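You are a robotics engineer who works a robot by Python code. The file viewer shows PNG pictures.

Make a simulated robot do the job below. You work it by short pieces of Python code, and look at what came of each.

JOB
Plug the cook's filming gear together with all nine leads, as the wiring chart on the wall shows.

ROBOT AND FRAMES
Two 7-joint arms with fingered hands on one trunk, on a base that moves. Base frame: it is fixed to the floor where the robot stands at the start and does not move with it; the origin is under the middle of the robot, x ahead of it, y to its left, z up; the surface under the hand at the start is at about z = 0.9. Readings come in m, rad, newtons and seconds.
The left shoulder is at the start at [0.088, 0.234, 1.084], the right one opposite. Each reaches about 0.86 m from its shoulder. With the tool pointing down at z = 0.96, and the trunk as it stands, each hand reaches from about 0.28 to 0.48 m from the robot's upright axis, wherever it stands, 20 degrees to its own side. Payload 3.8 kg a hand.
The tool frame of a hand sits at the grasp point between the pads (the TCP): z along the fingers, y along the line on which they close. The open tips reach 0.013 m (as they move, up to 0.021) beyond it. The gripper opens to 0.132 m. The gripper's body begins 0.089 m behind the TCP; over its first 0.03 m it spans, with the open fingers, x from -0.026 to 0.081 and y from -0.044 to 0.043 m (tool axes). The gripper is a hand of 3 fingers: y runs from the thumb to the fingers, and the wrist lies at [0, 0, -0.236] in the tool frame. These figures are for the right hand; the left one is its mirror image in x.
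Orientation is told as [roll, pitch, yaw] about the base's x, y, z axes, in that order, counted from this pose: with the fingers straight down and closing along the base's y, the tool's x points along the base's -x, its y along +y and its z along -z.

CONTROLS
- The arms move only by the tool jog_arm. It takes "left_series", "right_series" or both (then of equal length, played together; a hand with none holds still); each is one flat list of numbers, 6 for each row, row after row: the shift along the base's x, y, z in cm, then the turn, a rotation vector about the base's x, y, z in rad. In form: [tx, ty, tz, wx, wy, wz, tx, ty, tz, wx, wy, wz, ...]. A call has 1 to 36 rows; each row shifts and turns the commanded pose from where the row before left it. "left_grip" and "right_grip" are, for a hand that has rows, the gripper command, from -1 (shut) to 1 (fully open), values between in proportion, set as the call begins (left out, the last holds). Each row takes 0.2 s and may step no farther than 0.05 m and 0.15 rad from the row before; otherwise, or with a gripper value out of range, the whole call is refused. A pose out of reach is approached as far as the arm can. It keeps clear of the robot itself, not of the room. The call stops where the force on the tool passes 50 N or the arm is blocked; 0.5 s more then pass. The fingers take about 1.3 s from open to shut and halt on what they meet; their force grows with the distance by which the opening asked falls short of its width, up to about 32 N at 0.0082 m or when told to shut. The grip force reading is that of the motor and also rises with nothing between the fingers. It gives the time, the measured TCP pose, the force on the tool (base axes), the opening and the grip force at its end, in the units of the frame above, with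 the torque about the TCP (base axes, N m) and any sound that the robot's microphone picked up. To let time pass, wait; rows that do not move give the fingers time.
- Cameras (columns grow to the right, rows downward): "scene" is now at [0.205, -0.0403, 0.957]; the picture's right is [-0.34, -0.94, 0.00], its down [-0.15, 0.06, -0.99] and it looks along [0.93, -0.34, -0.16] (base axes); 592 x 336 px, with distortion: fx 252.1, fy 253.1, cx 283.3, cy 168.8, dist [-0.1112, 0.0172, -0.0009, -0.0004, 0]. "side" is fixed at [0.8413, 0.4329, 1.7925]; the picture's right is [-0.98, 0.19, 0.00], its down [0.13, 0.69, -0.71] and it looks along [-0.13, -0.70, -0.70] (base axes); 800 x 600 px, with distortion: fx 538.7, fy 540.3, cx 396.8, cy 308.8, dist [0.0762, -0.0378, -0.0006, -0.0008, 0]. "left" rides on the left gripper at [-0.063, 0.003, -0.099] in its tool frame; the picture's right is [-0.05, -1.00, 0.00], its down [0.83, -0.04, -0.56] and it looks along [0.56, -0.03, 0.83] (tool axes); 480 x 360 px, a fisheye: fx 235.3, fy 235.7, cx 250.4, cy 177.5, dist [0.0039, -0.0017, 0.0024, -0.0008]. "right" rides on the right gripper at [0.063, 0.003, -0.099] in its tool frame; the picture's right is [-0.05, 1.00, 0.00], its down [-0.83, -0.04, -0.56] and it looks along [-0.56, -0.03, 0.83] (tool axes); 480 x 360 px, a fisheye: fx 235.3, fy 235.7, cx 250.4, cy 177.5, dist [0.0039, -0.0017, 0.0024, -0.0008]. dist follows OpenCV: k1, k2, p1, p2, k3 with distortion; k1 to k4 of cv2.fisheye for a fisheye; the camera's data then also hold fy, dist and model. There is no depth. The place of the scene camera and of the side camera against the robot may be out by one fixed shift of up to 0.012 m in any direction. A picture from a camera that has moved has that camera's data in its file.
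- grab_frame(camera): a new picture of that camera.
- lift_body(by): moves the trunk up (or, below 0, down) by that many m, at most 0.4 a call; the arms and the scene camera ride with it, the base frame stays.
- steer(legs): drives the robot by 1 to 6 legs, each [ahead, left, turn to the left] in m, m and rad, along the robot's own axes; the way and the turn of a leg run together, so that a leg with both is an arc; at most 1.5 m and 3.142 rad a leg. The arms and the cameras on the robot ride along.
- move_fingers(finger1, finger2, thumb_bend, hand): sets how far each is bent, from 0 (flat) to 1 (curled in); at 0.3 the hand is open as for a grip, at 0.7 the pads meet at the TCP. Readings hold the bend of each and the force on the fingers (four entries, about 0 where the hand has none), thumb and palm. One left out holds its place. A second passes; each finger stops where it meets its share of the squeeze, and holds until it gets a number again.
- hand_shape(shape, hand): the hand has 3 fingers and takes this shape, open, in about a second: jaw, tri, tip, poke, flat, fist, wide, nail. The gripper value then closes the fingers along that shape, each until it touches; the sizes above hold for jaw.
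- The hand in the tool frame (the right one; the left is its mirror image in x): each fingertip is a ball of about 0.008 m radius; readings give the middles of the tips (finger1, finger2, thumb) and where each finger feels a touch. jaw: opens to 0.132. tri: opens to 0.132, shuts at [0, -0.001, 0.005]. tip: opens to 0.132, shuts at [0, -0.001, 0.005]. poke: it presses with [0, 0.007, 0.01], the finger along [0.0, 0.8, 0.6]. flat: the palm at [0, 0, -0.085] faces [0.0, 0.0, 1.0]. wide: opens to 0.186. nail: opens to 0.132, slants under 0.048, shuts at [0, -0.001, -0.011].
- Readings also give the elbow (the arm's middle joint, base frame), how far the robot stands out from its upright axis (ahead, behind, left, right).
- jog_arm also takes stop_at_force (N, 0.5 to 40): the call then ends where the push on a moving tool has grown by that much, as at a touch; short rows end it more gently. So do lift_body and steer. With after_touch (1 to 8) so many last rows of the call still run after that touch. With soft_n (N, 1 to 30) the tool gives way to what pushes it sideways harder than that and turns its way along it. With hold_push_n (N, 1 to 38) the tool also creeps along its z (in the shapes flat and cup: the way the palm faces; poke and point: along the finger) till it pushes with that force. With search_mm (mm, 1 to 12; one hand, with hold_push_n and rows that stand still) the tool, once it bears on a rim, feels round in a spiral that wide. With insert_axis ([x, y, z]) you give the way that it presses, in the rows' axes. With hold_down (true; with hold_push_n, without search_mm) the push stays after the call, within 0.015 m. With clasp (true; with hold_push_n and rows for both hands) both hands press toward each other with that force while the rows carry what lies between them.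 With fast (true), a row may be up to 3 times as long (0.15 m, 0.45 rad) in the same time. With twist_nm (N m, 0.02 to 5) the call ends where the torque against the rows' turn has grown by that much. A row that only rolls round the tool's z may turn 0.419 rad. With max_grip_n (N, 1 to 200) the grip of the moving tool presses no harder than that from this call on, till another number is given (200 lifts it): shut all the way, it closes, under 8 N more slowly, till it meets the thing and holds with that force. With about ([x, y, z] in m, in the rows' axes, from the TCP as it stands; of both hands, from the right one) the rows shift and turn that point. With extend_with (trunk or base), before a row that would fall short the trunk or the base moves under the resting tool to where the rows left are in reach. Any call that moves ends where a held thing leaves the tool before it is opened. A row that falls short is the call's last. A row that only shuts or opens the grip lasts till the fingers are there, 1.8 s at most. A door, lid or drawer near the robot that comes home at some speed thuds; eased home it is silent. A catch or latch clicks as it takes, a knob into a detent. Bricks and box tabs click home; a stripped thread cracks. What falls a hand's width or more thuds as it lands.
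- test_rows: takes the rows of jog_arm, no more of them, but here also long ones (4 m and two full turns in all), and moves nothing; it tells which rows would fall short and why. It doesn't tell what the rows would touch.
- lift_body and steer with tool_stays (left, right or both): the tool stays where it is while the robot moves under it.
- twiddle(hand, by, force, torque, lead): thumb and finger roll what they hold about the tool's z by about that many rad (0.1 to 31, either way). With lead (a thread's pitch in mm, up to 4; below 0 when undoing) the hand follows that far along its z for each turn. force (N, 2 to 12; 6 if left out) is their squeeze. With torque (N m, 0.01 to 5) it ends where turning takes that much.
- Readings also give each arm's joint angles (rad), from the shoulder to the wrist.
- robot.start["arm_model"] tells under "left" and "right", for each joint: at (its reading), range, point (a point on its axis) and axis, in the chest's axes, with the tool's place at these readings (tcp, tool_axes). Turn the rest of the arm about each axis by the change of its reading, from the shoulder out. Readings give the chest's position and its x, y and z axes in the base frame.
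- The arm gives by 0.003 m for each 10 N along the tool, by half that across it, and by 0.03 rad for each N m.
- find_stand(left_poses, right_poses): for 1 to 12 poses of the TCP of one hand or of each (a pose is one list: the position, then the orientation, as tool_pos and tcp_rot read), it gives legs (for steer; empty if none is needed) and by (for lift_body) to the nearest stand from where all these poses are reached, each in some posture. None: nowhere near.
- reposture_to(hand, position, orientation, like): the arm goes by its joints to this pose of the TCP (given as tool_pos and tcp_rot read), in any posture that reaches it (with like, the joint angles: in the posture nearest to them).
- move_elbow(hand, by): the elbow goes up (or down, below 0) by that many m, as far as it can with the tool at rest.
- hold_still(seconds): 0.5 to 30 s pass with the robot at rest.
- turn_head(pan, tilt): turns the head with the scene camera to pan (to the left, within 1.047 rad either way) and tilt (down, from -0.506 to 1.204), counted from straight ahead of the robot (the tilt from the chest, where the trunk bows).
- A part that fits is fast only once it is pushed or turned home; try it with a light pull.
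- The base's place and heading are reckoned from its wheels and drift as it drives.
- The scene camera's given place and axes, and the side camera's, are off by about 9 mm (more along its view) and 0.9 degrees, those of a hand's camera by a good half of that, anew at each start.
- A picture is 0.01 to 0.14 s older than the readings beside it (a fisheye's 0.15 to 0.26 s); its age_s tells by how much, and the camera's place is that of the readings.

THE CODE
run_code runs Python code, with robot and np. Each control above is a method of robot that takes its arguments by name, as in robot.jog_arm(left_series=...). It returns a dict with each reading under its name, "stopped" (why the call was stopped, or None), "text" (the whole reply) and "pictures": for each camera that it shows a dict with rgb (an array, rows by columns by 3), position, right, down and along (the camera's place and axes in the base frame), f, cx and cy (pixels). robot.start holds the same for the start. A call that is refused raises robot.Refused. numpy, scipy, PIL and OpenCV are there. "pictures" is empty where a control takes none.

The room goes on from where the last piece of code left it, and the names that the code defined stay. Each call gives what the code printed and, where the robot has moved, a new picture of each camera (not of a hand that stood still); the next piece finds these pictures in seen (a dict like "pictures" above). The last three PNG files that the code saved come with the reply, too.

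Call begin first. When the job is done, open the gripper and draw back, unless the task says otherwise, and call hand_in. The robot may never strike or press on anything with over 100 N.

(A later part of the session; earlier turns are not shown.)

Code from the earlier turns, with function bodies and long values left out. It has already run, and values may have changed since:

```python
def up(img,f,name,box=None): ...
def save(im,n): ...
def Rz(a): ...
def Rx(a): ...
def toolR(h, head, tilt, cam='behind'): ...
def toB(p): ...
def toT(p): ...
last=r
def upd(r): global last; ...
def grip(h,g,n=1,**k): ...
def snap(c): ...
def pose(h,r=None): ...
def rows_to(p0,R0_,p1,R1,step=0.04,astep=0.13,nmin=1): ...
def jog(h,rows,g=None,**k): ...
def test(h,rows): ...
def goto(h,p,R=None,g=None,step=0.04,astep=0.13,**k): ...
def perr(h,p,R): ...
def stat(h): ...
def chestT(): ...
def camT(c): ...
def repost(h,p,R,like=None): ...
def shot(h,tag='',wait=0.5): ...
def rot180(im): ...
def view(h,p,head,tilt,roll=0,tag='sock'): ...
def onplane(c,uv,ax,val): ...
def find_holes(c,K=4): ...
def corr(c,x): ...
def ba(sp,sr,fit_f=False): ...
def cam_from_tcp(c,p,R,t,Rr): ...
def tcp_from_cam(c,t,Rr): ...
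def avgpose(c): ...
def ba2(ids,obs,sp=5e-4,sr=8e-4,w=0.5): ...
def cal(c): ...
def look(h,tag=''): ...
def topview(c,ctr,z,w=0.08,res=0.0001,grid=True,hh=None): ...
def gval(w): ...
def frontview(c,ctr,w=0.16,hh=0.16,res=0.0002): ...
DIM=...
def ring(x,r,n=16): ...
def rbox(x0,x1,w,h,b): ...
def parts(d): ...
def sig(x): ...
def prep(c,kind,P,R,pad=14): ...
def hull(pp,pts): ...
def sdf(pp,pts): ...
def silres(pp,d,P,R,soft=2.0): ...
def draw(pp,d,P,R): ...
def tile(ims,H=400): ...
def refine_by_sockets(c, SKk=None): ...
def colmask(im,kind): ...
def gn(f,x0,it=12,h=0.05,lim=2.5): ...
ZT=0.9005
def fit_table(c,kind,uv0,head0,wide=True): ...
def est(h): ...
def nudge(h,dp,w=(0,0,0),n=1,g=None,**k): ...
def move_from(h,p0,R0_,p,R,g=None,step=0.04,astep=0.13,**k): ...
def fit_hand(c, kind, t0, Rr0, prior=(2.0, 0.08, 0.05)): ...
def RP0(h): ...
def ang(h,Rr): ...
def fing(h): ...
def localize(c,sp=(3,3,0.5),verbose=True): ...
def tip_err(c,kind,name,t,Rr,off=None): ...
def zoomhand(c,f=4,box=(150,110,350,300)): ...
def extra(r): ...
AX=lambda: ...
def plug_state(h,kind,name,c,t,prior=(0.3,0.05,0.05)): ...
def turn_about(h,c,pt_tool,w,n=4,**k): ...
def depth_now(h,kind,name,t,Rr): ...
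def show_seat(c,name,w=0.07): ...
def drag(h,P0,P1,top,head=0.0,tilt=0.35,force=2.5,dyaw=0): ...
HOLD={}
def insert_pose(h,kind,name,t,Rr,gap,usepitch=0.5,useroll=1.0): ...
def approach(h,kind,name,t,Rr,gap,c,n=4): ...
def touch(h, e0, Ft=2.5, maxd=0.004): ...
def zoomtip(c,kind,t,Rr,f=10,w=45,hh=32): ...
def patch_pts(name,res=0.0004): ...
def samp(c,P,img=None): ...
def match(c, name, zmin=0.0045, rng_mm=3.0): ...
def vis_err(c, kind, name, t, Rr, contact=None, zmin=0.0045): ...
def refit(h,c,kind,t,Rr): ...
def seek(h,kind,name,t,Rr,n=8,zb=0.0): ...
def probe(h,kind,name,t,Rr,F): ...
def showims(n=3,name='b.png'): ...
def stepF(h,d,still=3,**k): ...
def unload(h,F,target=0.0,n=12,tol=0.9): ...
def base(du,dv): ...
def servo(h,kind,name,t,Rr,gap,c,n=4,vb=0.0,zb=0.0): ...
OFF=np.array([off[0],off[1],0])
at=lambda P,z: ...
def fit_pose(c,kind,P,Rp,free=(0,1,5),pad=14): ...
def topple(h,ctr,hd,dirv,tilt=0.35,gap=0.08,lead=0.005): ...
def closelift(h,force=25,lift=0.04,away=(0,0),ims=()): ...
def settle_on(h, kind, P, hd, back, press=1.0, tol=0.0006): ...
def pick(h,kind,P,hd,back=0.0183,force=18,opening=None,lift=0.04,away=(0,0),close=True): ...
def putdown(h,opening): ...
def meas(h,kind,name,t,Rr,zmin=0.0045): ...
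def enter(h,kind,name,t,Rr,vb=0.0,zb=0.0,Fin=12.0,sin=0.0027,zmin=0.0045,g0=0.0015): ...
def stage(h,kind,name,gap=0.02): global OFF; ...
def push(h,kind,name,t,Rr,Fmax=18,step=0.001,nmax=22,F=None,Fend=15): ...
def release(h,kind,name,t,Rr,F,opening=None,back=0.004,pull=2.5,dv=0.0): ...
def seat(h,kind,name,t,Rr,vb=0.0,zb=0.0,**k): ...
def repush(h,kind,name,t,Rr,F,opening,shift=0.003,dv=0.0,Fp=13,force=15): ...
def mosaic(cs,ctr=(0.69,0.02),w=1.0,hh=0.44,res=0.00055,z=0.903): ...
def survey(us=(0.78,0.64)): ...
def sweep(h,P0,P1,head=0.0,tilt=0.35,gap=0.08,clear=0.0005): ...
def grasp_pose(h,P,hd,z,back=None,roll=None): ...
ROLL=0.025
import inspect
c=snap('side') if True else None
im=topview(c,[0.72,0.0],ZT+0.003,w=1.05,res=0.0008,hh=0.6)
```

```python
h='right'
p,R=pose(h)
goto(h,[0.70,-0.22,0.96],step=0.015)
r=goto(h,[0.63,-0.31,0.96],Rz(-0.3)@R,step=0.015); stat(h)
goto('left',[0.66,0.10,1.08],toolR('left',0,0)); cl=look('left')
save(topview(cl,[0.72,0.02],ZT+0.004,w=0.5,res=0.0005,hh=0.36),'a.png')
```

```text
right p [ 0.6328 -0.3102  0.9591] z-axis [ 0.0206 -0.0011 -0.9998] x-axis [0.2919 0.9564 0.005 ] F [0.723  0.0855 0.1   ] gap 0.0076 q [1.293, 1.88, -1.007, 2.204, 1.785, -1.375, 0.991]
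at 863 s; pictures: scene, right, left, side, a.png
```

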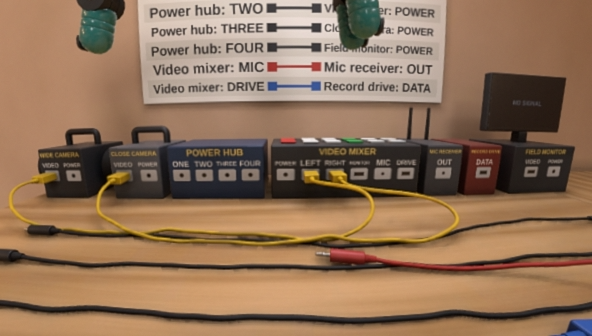

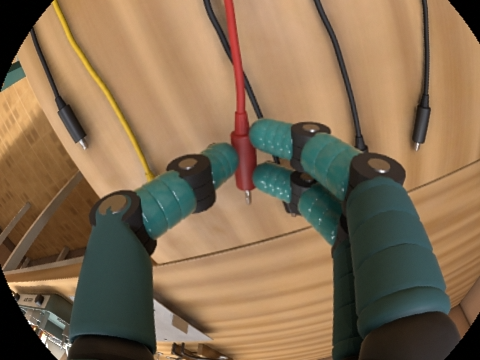

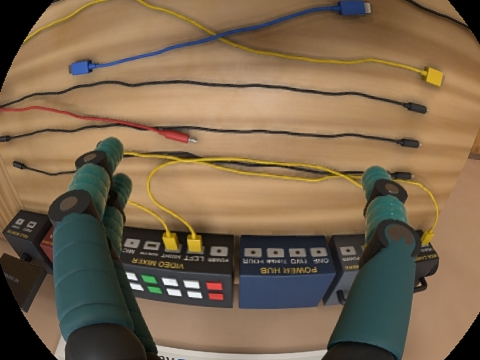

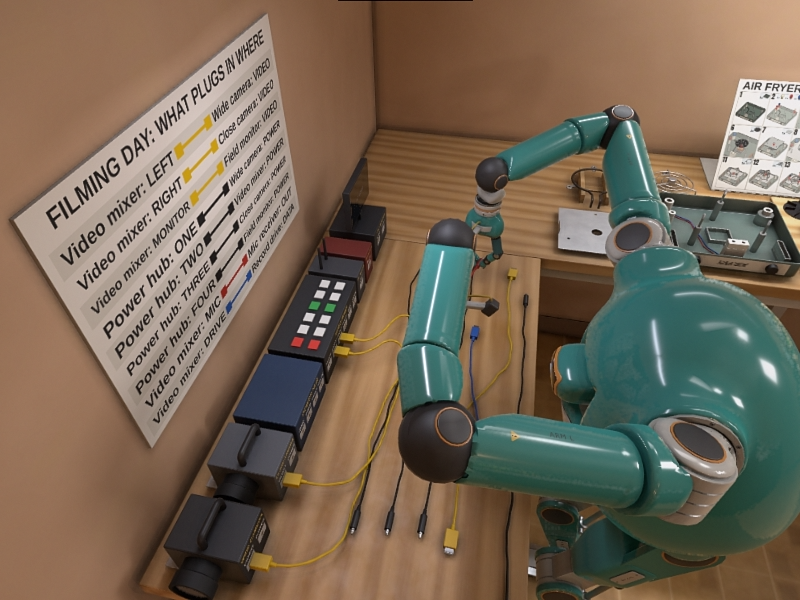

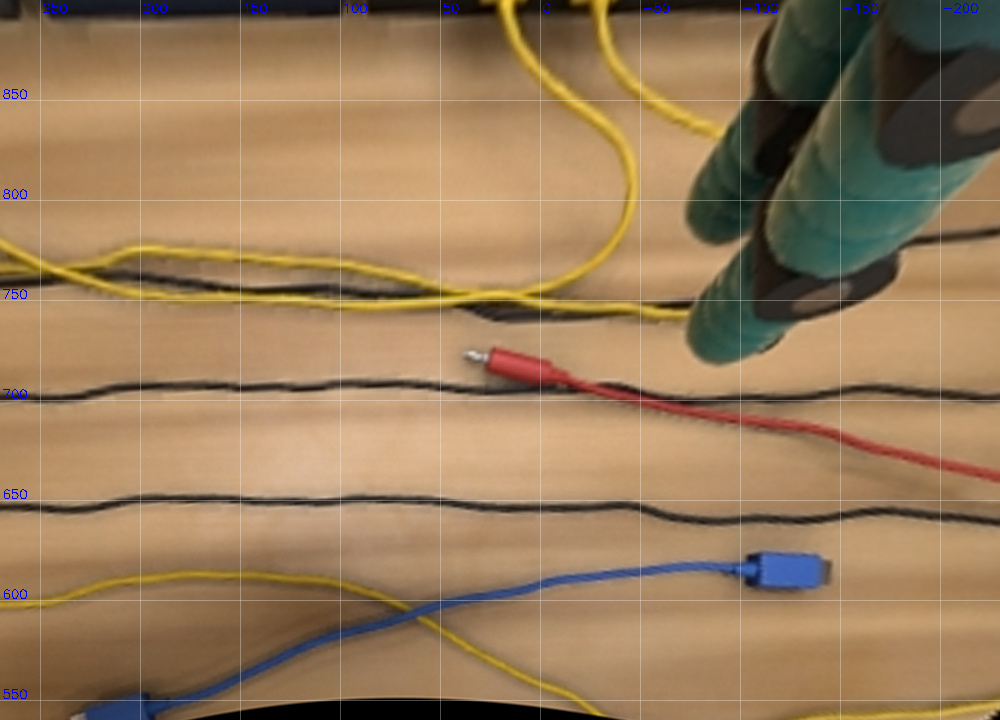

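```python
h='right'
def carry(h,wps,step=0.02):
    for (u,v,z,hd) in wps:
        r=goto(h,[u,v,z],Rz(hd)@Rx(ROLL*(1 if h=='right' else -1))@toolR(h,0,0),step=step,stop_at_force=None) if False else goto(h,[u,v,z],Rz(hd)@toolR(h,0,0),step=step)
        if r['stopped']: print('STOP',r['stopped']); return False
    stat(h); return True
goto('left',[0.64,0.25,1.08])
carry(h,[(0.70,-0.28,0.96,-1.2),(0.77,-0.235,0.96,-0.6),(0.82,-0.19,0.955,0)])
c=look(h); H=HOLD[h]
t,Rr,im2=fit_hand(c,'R',H['t'],H['Rr'],prior=(0.5,0.05,0.05)); print(t*1000,ang(h,Rr))
H['t']=np.r_[t[:2],H['t'][2]]; H['Rr']=Rr
t,Rr=stage(h,'R','ROUT')
c,t2,Rr2,e0,s,q=meas(h,'R','ROUT',t,Rr); print(e0*1000,s*1000,q)
save(tile([zoomhand(c),im2,zoomtip(c,'R',t,Rr,5)],600),'a.png'); fing(h)
```

```text
right p [ 0.8204 -0.1901  0.9528] z-axis [ 0.003  0.001 -1.   ] x-axis [-1.    -0.002 -0.003] F [-0.6224 -0.5854 -1.    ] gap 0.0077 q [1.557, 1.101, -1.068, 1.504, 1.569, -1.656, -0.827]
[-19.0575   4.2082  11.932 ] [0.0094 0.1506 0.1302]
seen ['MM', 'ROUT', 'FV'] off [-0.0473 -0.0874 -1.3453] rot [0.7316 0.2219 0.1501] res 0.05882725537010458
inhand [-18.2358   4.5296   8.6955] [0.0098 0.1506 0.1329]
servo err [-22.06   2.22   1.14] q 0.98
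servo err [-6.04 -1.74 -0.68] q 0.96
[-7.1449 -1.7812 -0.7633] -8.036587116387125 0.9550045132637024
right gap 0.0078 gf 5.2 ff [1.5, 1.4, 0.0, 0.0, 2.8, 0.0] tips [[0.0119, 0.0098, 0.0047], [-0.012, 0.0112, 0.0045], [-0.0005, -0.0117, 0.0033]] F [-0.3774  0.3842  0.    ] M [-0.03  0.02  0.  ]
at 873 s; pictures: scene, right, left, side, a.png
```

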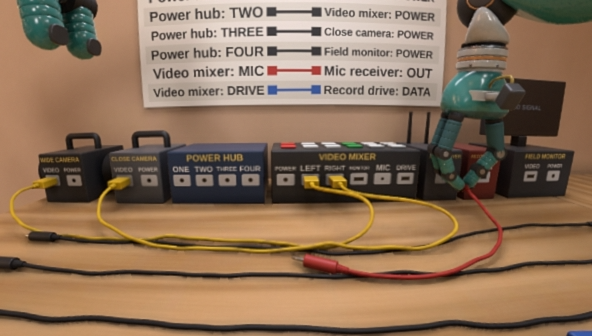

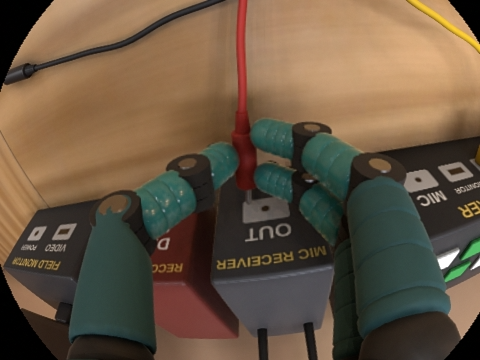

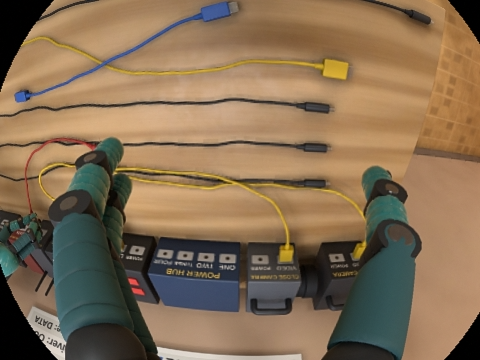

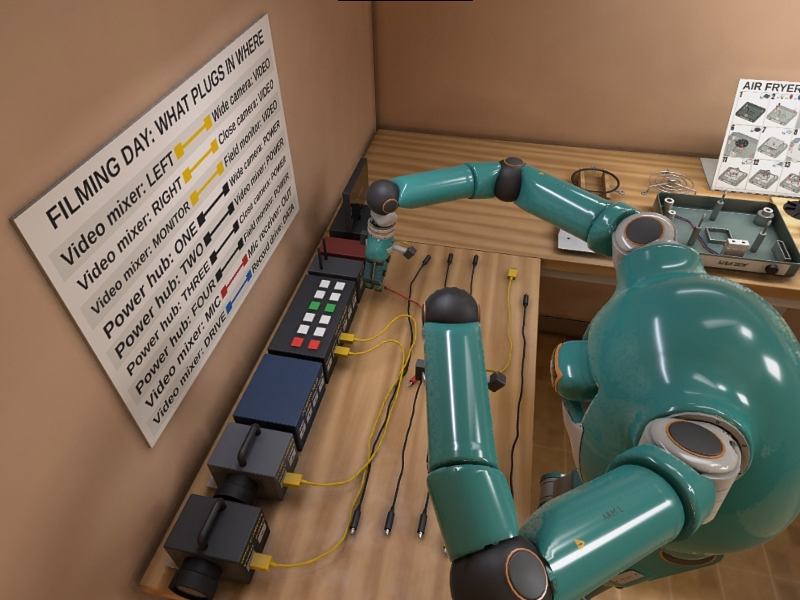

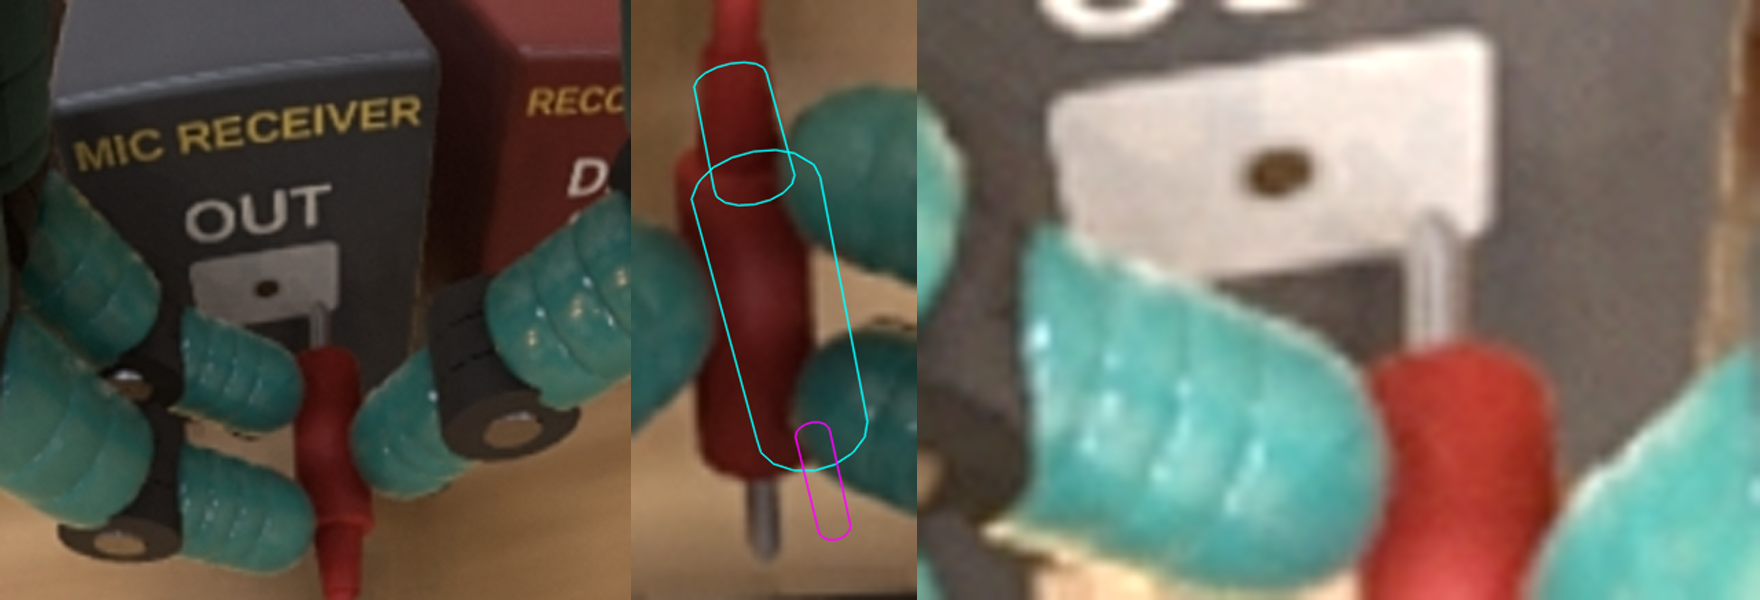

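```python
h='right'
goto(h,[0.835,-0.19,0.935],toolR(h,0,0),step=0.015); fing(h)
r=upd(robot.hand_shape(shape='nail',hand='left')); fing('left')
for w in (0.04,0.02,0.011):
    grip('left',gval(w)); fing('left')
cl=look('left'); save(zoomhand(cl),'a.png')
```

```text
right gap 0.0078 gf 4.8 ff [1.5, 1.5, 0.0, 0.0, 2.8, 0.1] tips [[0.0119, 0.0098, 0.0047], [-0.012, 0.0112, 0.0045], [-0.0005, -0.0117, 0.0033]] F [-0.1459 -0.1694  0.8   ] M [0.0369 0.0154 0.01  ]
left gap 0.1311 gf 0.0 ff [0.0, 0.1, 0.0, 0.1, 0.0, 0.0] tips [[-0.0119, 0.0741, 0.0048], [0.012, 0.0735, 0.005], [0.0001, -0.0744, 0.0037]] F [0.0537 0.1308 0.6   ] M [-0.0069 -0.0354 -0.02  ]
left gap 0.0398 gf 0.1 ff [0.0, 0.1, 0.1, 0.0, 0.0, 0.1] tips [[-0.0123, 0.028, -0.0114], [0.0114, 0.0284, -0.011], [-0.0005, -0.0289, -0.012]] F [-0.2231  0.0151  0.2   ] M [ 0.0054  0.0131 -0.02  ]
left gap 0.0201 gf 0.1 ff [0.0, 0.0, 0.1, 0.1, 0.1, 0.0] tips [[-0.0113, 0.0169, -0.0111], [0.0124, 0.0176, -0.011], [-0.0003, -0.0186, -0.0122]] F [ 0.2314 -0.5536  0.2   ] M [-0.0054 -0.0131  0.    ]
left gap 0.0112 gf 0.1 ff [0.0, 0.0, 0.0, 0.0, 0.1, 0.0] tips [[-0.0126, 0.0128, -0.011], [0.0118, 0.013, -0.0112], [-0.0004, -0.0136, -0.0131]] F [-0.1459 -0.1694 -0.1   ] M [ 0.0208 -0.0238 -0.02  ]
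at 881 s; pictures: scene, right, left, side, a.png
```

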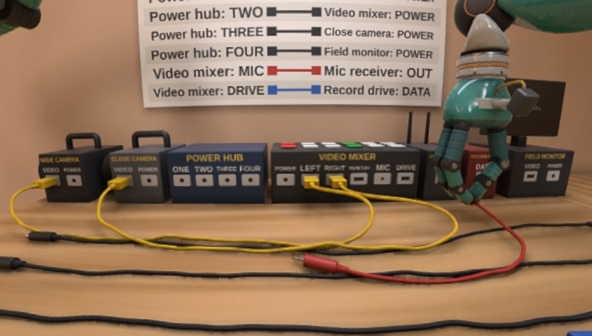

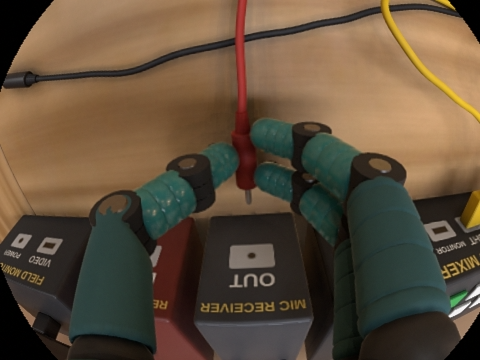

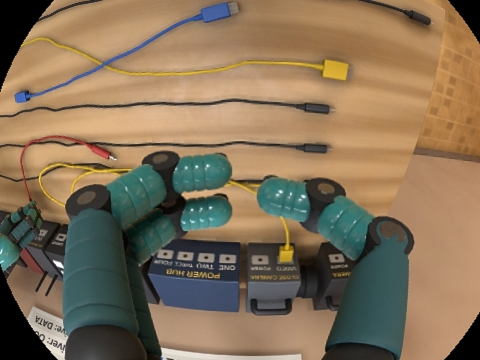

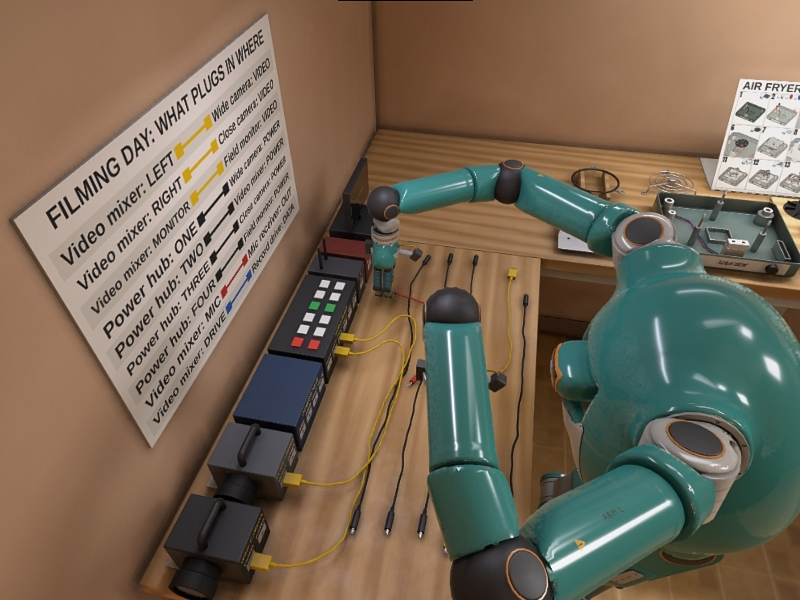

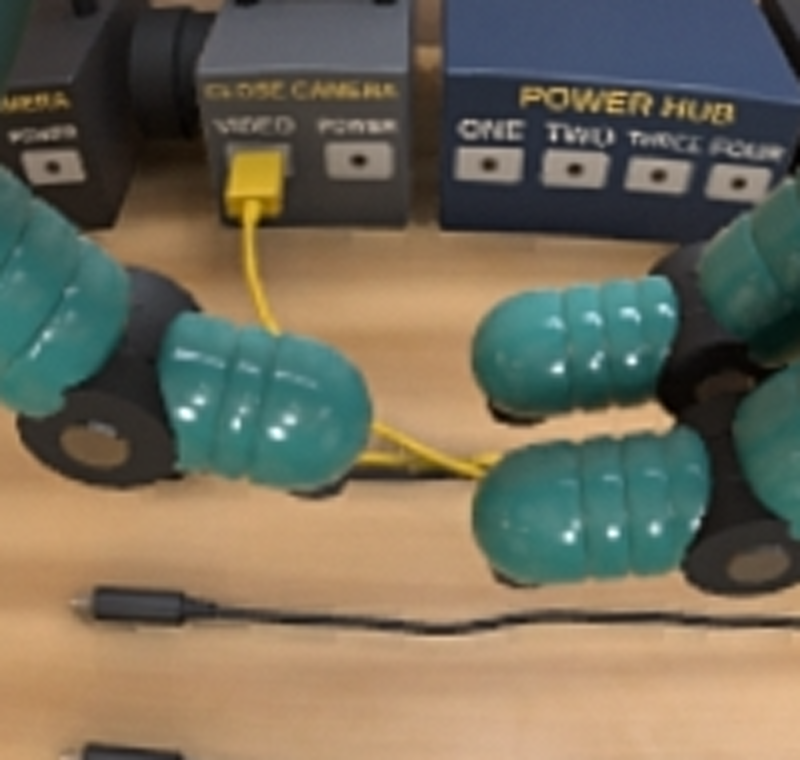

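```python
c=look('right'); t=np.array([-0.0186,0.0002,0.0087]); Rr=RP0('right')
pp=prep(c,'R',c['tcp']+c['R']@t,c['R']@Rr,16)
m3=lambda M:(np.dstack([M]*3)*255).astype(np.uint8)
save(tile([pp['im'],m3(pp['M']),m3(pp['W']),draw(pp,DIM['R'],c['tcp']+c['R']@t,c['R']@Rr)],600),'a.png')
print(pp['im'].shape, pp['im'][pp['im'].shape[0]//2,::8])
```

```text
(516, 236, 3) [[53 78 67]
 [53 80 69]
 [51 84 77]
 [50 85 76]
 [38 75 63]
 [44 76 65]
 [50 80 71]
 [35 70 62]
 [39 72 62]
 [48 71 62]
 [49 65 55]
 [51 47 41]
 [59 21 16]
 [71 20 19]
 [80 27 26]
 [87 33 32]
 [88 31 30]
 [84 28 26]
 [79 25 21]
 [69 20 15]
 [62 25 17]
 [53 34 18]
 [47 32 17]
 [51 35 21]
 [54 38 24]
 [62 43 30]
 [69 51 35]
 [73 55 39]
 [76 58 42]
 [80 60 43]]
at 882 s; pictures: scene, side, a.png
```

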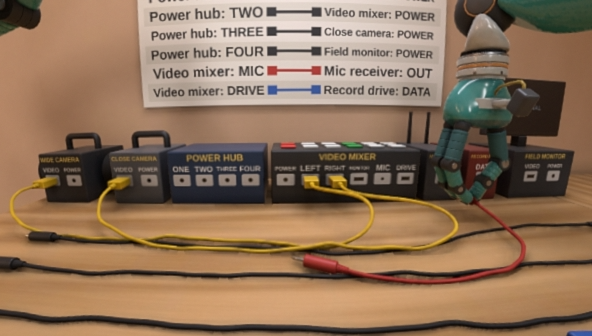

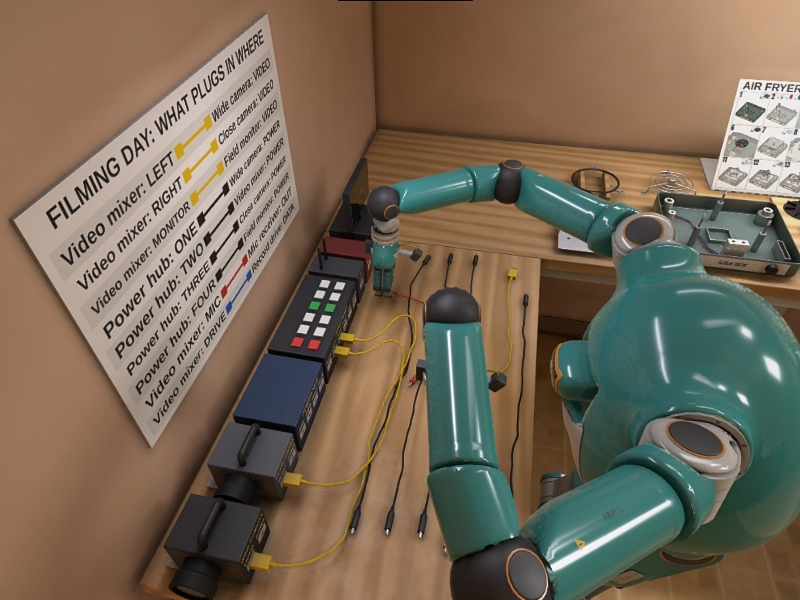

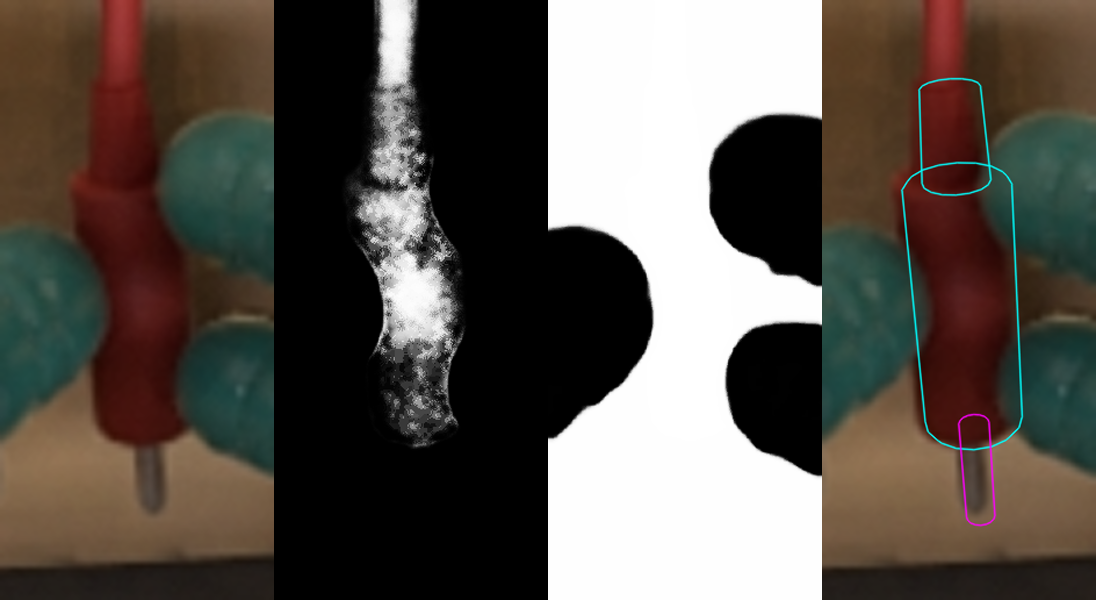

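```python
def colmask(im,kind):
    f=im.astype(np.float32)+2; R_,G_,B_=f[...,0],f[...,1],f[...,2]
    if kind=='Y': M=sig(((G_-B_)/R_-0.44)/0.03)*sig((R_/G_-0.95)/0.04)
    elif kind=='R': M=sig((0.53-G_/R_)/0.025)
    elif kind=='B': M=sig((B_/(G_+R_)*2-1.1)/0.08)*sig((B_/G_-1.1)/0.04)
    else: M=sig((1.3-R_/B_)/0.06)*sig((1.2-G_/R_)/0.04)
    teal=sig((G_/R_-1.15)/0.04)*sig((1.15-B_/G_)/0.04)
    return M,teal
h='right'
t,Rr,im2=fit_hand(c,'R',np.array([-0.0186,0.0002,0.0087]),RP0(h),prior=(2,0.05,0.05)); print(t*1000,ang(h,Rr))
carry(h,[(0.80,-0.21,0.945,-0.5),(0.765,-0.24,0.94,-1.0),(0.74,-0.26,0.93,-1.45)])
putdown(h,0.02); stat(h)
nudge(h,[0,0,0.05],n=3)
upd(robot.hand_shape(shape='nail',hand=h)); grip(h,gval(0.022))
c=look(h); P,hd,im=fit_table(c,'R',[0.742,-0.278],-1.45); print(P,hd)
save(tile([im2,im,topview(c,[0.74,-0.26],ZT+0.005,w=0.14,res=0.0002)],600),'a.png')
```

```text
[-15.8648  -0.2452   5.8376] [-0.0002 -0.0511  0.0085]
right p [ 0.7413 -0.2602  0.9293] z-axis [-0.0002  0.002  -1.    ] x-axis [-0.1245  0.9922  0.002 ] F [ 0.4462 -0.0302 -0.6   ] gap 0.0078 q [1.4, 1.431, -1.054, 1.841, 1.635, -1.532, 0.621]
STOPPED: stopped in row 6 (right hand): the force on the tool changed by as much as was asked; the commanded pose now lies on the row's line, as far along as the tool got
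right p [ 0.741  -0.2596  0.916 ] z-axis [-0.0003  0.002  -1.    ] x-axis [-0.1265  0.992   0.002 ] F [ 0.1543 -0.369  -0.4   ] gap 0.0214 q [1.379, 1.419, -1.059, 1.84, 1.616, -1.511, 0.623]
[ 0.7506 -0.2794  0.9061] -1.0316453233131648
at 895 s; pictures: scene, right, side, a.png
```

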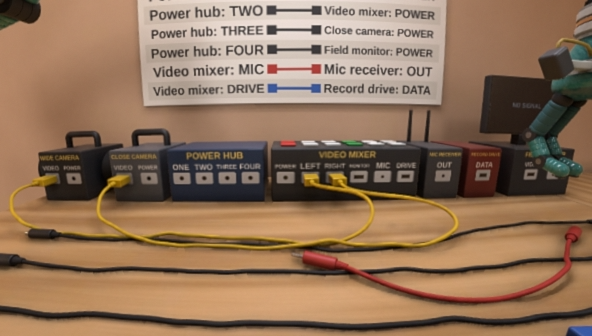

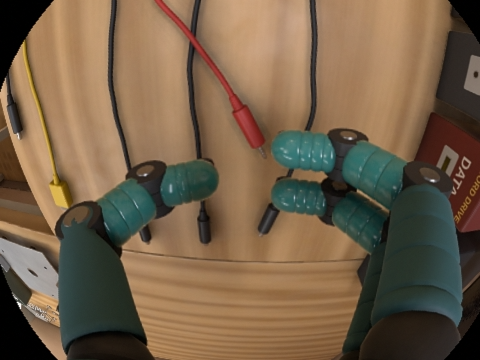

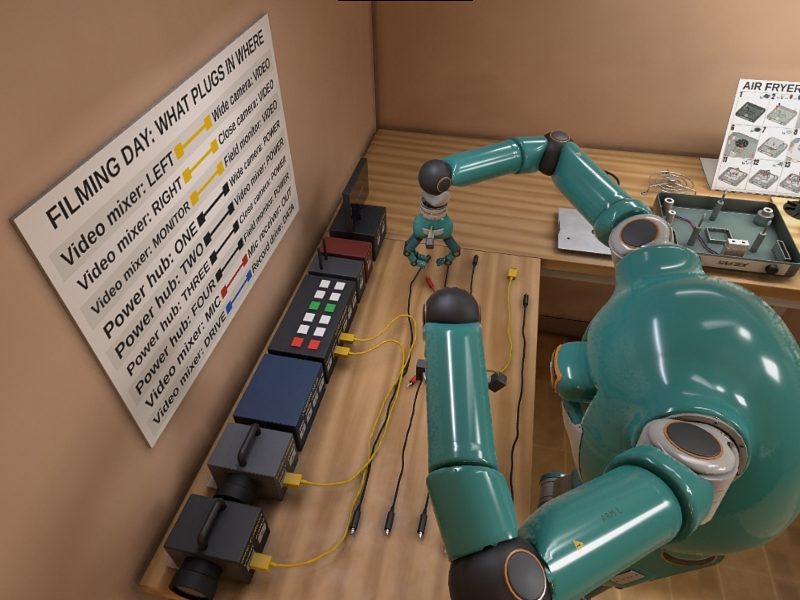

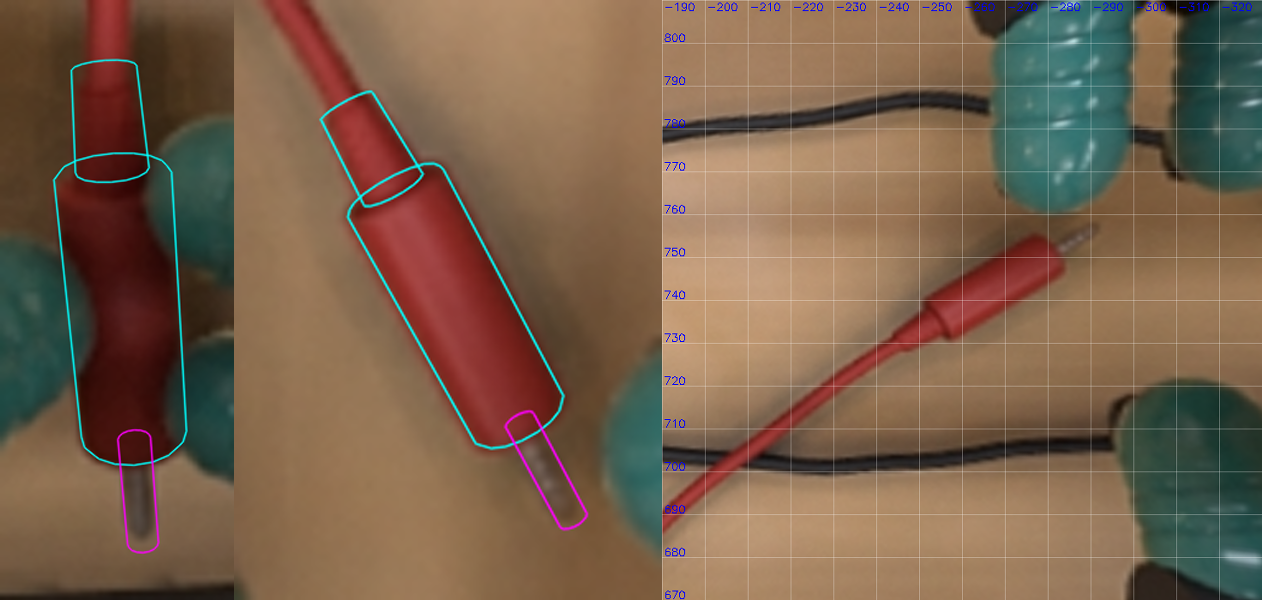

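```python
ROLL=0.0; DIM['R']['tl']=0.013
def nail_down(h,kind,P,hd,back=0.019,opening=None,tol=0.0006):
    d=DIM[kind]; opening=opening or d['W']+0.010
    p,R=grasp_pose(h,P,hd,0.94,back); goto(h,p,R,g=gval(opening),step=0.02); c=look(h)
    P,hd,im0=fit_table(c,kind,P,hd,True)
    p,R=grasp_pose(h,P,hd,0.918,back); move_from(h,c['tcp'],c['R'],p,R,step=0.008,stop_at_force=4); c=look(h)
    P,hd,im1=fit_table(c,kind,P,hd,False)
    p,R=grasp_pose(h,P,hd,0.908,back); move_from(h,c['tcp'],c['R'],p,R,step=0.003,stop_at_force=3)
    for i in range(3):
        c=look(h); P,hd,im1=fit_table(c,kind,P,hd,False); p,R=grasp_pose(h,P,hd,c['tcp'][2],back); e=p-c['tcp']; ea=e@Rz(hd)
        print('err',np.round(ea[:2]*1000,1),'z %.4f'%c['tcp'][2],'Fz %.1f'%toT(last[h+'_force'])[2])
        if (abs(ea[0])<tol and abs(ea[1])<0.0012) or i==2: break
        move_from(h,c['tcp'],c['R'],c['tcp']+e*0.9,R,step=0.003,stop_at_force=3)
    r=nudge(h,[0,0,-0.012],n=10,stop_at_force=2.0); c=look(h); P,hd,im2=fit_table(c,kind,P,hd,False)
    t0=c['R'].T@(P-c['tcp']); print('z %.4f'%c['tcp'][2],'t0',t0*1000,'Fz',toT(last[h+'_force'])[2]); fing(h)
    HOLD[h]=dict(kind=kind,t0=t0,t=t0,Rr=RP0(h)); save(tile([zoomhand(c),im0,im2],600),'a.png'); return c,P,hd
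c,P,hd=nail_down('right','R',P,hd)
```

```text
err [0.1 0.9] z 0.9080 Fz -0.9
STOPPED: stopped in row 10 (right hand): the force on the tool changed by as much as was asked; the commanded pose now lies on the row's line, as far along as the tool got
z 0.8976 t0 [-20.1599   0.5651  -8.4792] Fz -0.2
right gap 0.0221 gf 0.0 ff [0.1, 0.3, 0.1, 0.0, 0.0, 0.1] tips [[0.0116, 0.0185, -0.011], [-0.0115, 0.019, -0.0118], [-0.0001, -0.0201, -0.0124]] F [-0.0605 -0.8924 -0.2   ] M [ 0.0092  0.0039 -0.02  ]
at 903 s; pictures: scene, right, side, a.png
```

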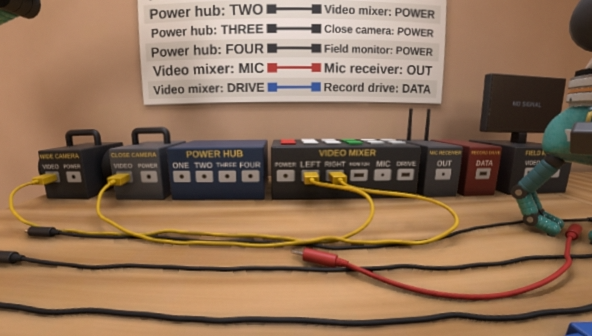

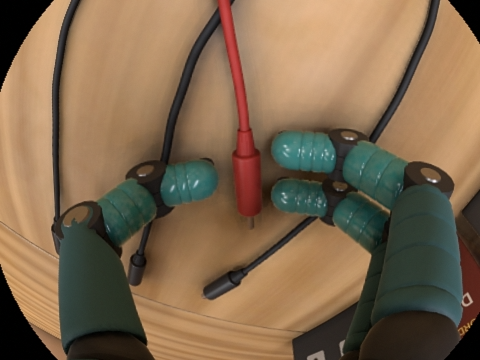

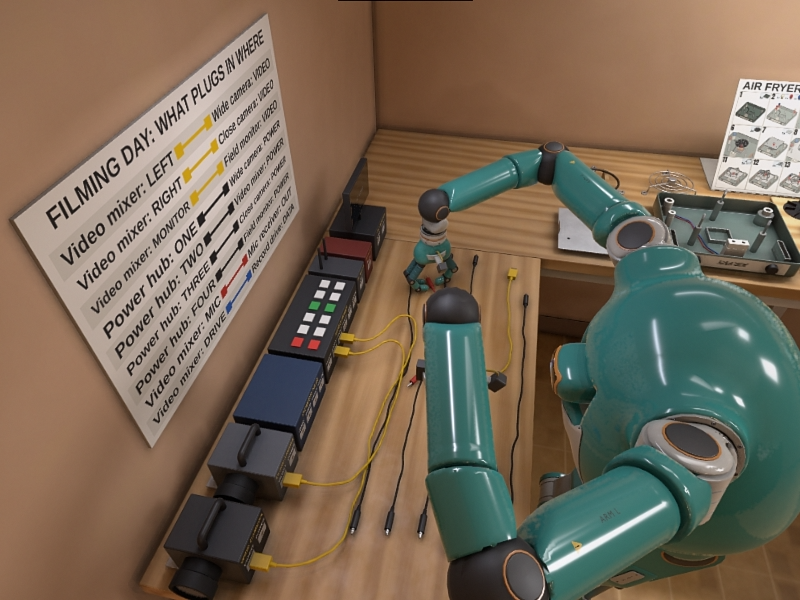

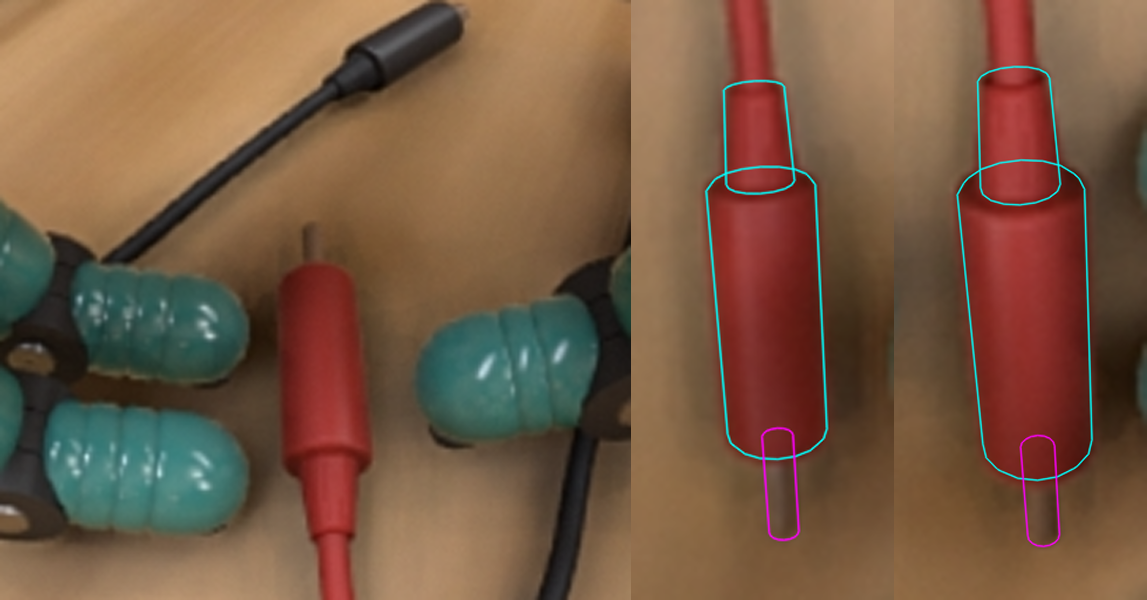

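```python
h='right'
stepF(h,[0,0,0.0005],still=0)
nudge(h,0.0012*Rz(hd)[:,0])
r=upd(robot.jog_arm(right_series=[0]*18,hold_push_n=3)); print(r['stopped']); stat(h)
r=upd(robot.jog_arm(right_series=[0]*6*4,right_grip=-1,max_grip_n=5,hold_push_n=3)); print(r['stopped'],extra(r)); stat(h); fing(h)
grip(h,-1,n=2,max_grip_n=18); fing(h)
nudge(h,[0,0,0.024],n=3); fing(h)
c=look(h); t,Rr,im2=fit_hand(c,'R',np.array([-0.019,0,-0.0085]),RP0(h),prior=(1,0.05,0.05)); print(t*1000,ang(h,Rr))
save(tile([zoomhand(c),im2],600),'a.png')
```

```text
None
right p [ 0.7408 -0.2633  0.8976] z-axis [-0.0043 -0.0026 -1.    ] x-axis [-0.514   0.8578  0.    ] F [ 0.1392 -0.5921  4.8   ] gap 0.0221 q [1.349, 1.421, -1.07, 1.84, 1.59, -1.475, 0.202]
None ["right joints allow a turn about the tool's z of: [2.793, -3.142]"]
right p [ 0.7394 -0.2624  0.8951] z-axis [-0.0043 -0.0026 -1.    ] x-axis [-0.514   0.8578  0.    ] F [0.3993 0.6005 3.1   ] gap 0.0093 q [1.349, 1.421, -1.068, 1.841, 1.59, -1.475, 0.204]
right gap 0.0093 gf 5.1 ff [3.0, 2.8, 0.1, 0.1, 3.1, 0.0] tips [[0.0123, 0.0108, -0.0107], [-0.012, 0.0131, -0.0114], [-0.0002, -0.0145, -0.0123]] F [0.3993 0.6005 3.1   ] M [ 0.0247 -0.033   0.01  ]
right gap 0.0075 gf 18.1 ff [7.8, 7.4, 0.1, 0.0, 13.8, 0.0] tips [[0.0125, 0.0099, -0.0118], [-0.0117, 0.0097, -0.0121], [-0.0002, -0.0133, -0.0124]] F [-0.5921 -0.1392  2.8   ] M [ 0.0116 -0.0277  0.01  ]
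right gap 0.0064 gf 17.5 ff [6.7, 6.6, 0.1, 0.0, 13.5, 0.1] tips [[0.0119, 0.0112, -0.011], [-0.0117, 0.0113, -0.0103], [0.0003, -0.0115, -0.0134]] F [-0.1845 -0.0771  0.    ] M [ 0.0208 -0.0238  0.01  ]
[-17.9199  -0.747  -11.5317] [ 0.0004 -0.078  -0.0114]
at 909 s; pictures: scene, right, side, a.png
```

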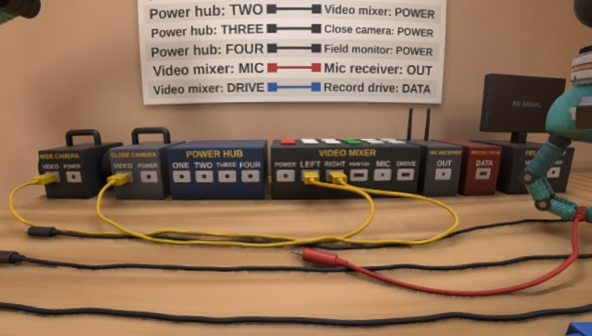

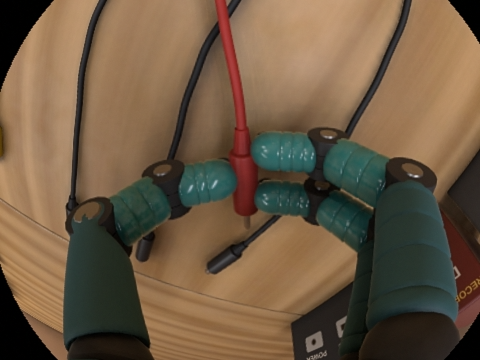

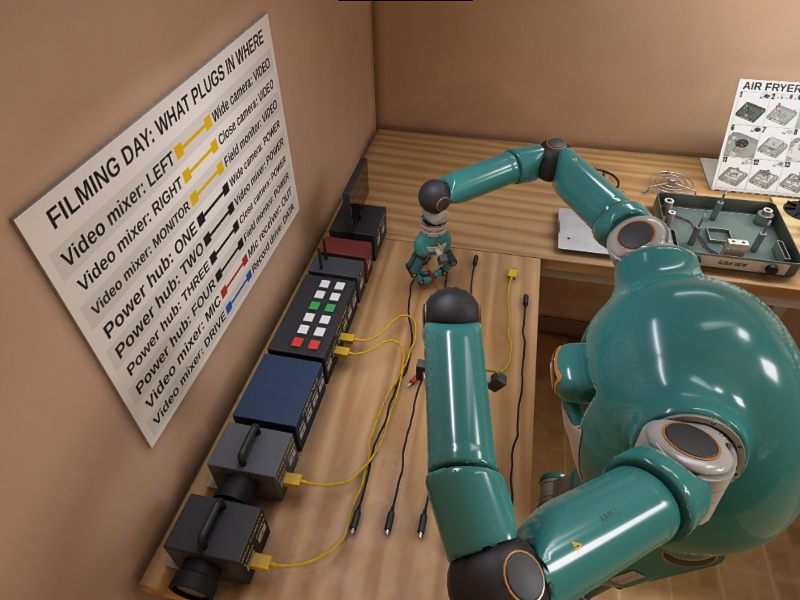

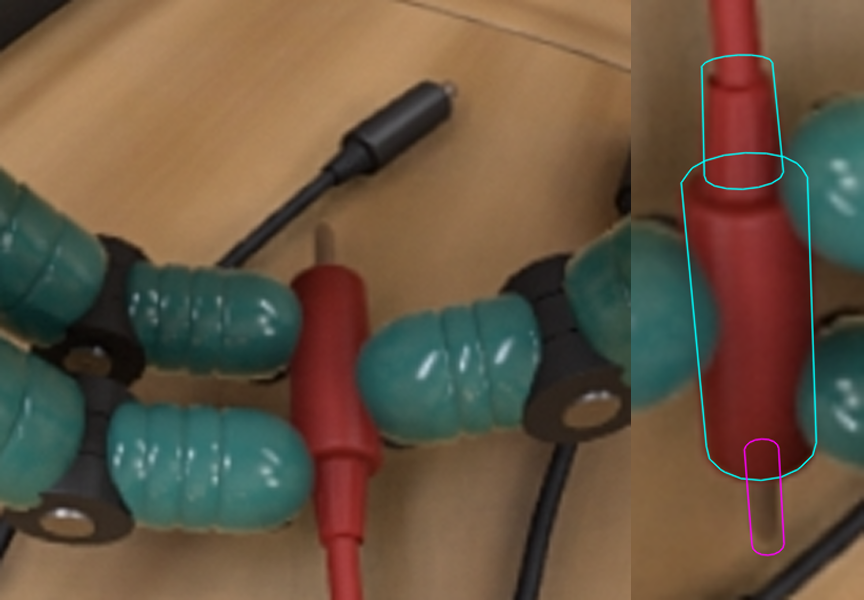

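```python
h='right'; H=HOLD[h]
H['t']=np.array([-0.020,0,-0.0088]); H['Rr']=RP0(h)
carry(h,[(0.76,-0.245,0.935,-0.8),(0.79,-0.215,0.935,-0.4),(0.82,-0.19,0.932,0)]); fing(h)
c=look(h); t,Rr=refit(h,c,'R',H['t'],H['Rr']); t,Rr=refit(h,c,'R',t,Rr); print(t*1000,ang(h,Rr)); H['t']=t; H['Rr']=Rr
def ovl(c,kind,t,Rr,pad=12):
    P=c['tcp']+c['R']@t; pp=prep(c,kind,P,c['R']@Rr,pad); im=pp['im'].astype(np.float32)
    pp['im']=np.clip((im/np.percentile(im,99.5))**0.8*255,0,255).astype(np.uint8); return draw(pp,DIM[kind],P,c['R']@Rr)
im1=ovl(c,'R',t,Rr)
if abs(t[1])<0.0015 and abs(ang(h,Rr)[2])<0.1:
    t,Rr=stage(h,'R','ROUT')
    c,t2,Rr2,e0,s,q=meas(h,'R','ROUT',t,Rr); print(e0*1000,s*1000,q)
save(tile([zoomhand(c),im1,ovl(c,'R',t,Rr),zoomtip(c,'R',t,Rr,5)],600),'a.png'); fing(h)
```

```text
right p [ 0.8197 -0.1922  0.9303] z-axis [-0.007  0.002 -1.   ] x-axis [-1.     0.006  0.007] F [ 0.0302  0.4462 -0.9   ] gap 0.0064 q [1.536, 1.108, -1.077, 1.517, 1.557, -1.627, -0.82]
right gap 0.0064 gf 17.8 ff [6.8, 6.6, 0.0, 0.0, 13.6, 0.0] tips [[0.0122, 0.0106, -0.0115], [-0.0118, 0.0102, -0.0112], [0.0003, -0.0115, -0.0134]] F [ 0.0302  0.4462 -0.9   ] M [ 0.0247 -0.033   0.03  ]
[-19.3194  -1.1307  -8.8   ] [ 0.      0.     -0.0206]
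seen ['FP', 'FV', 'ROUT'] off [ 0.3624  0.5666 -0.5873] rot [ 0.5936  0.1662 -1.0501] res 0.05842515831903938
inhand [-19.4382  -1.54    -8.8   ] [ 0.      0.     -0.0268]
servo err [-20.89   0.26  -0.49] q 0.97
servo err [-7.21  0.48  0.92] q 0.96
[-7.2672  0.3268  0.8168] -6.222446373947894 0.9617799520492554
right gap 0.0063 gf 18.0 ff [7.1, 6.7, 0.0, 0.0, 14.5, 0.1] tips [[0.0122, 0.0106, -0.0115], [-0.0118, 0.0102, -0.0112], [0.0003, -0.0115, -0.0134]] F [1.0837 0.7782 0.    ] M [-0.0092 -0.0039  0.04  ]
at 916 s; pictures: scene, right, side, a.png
```

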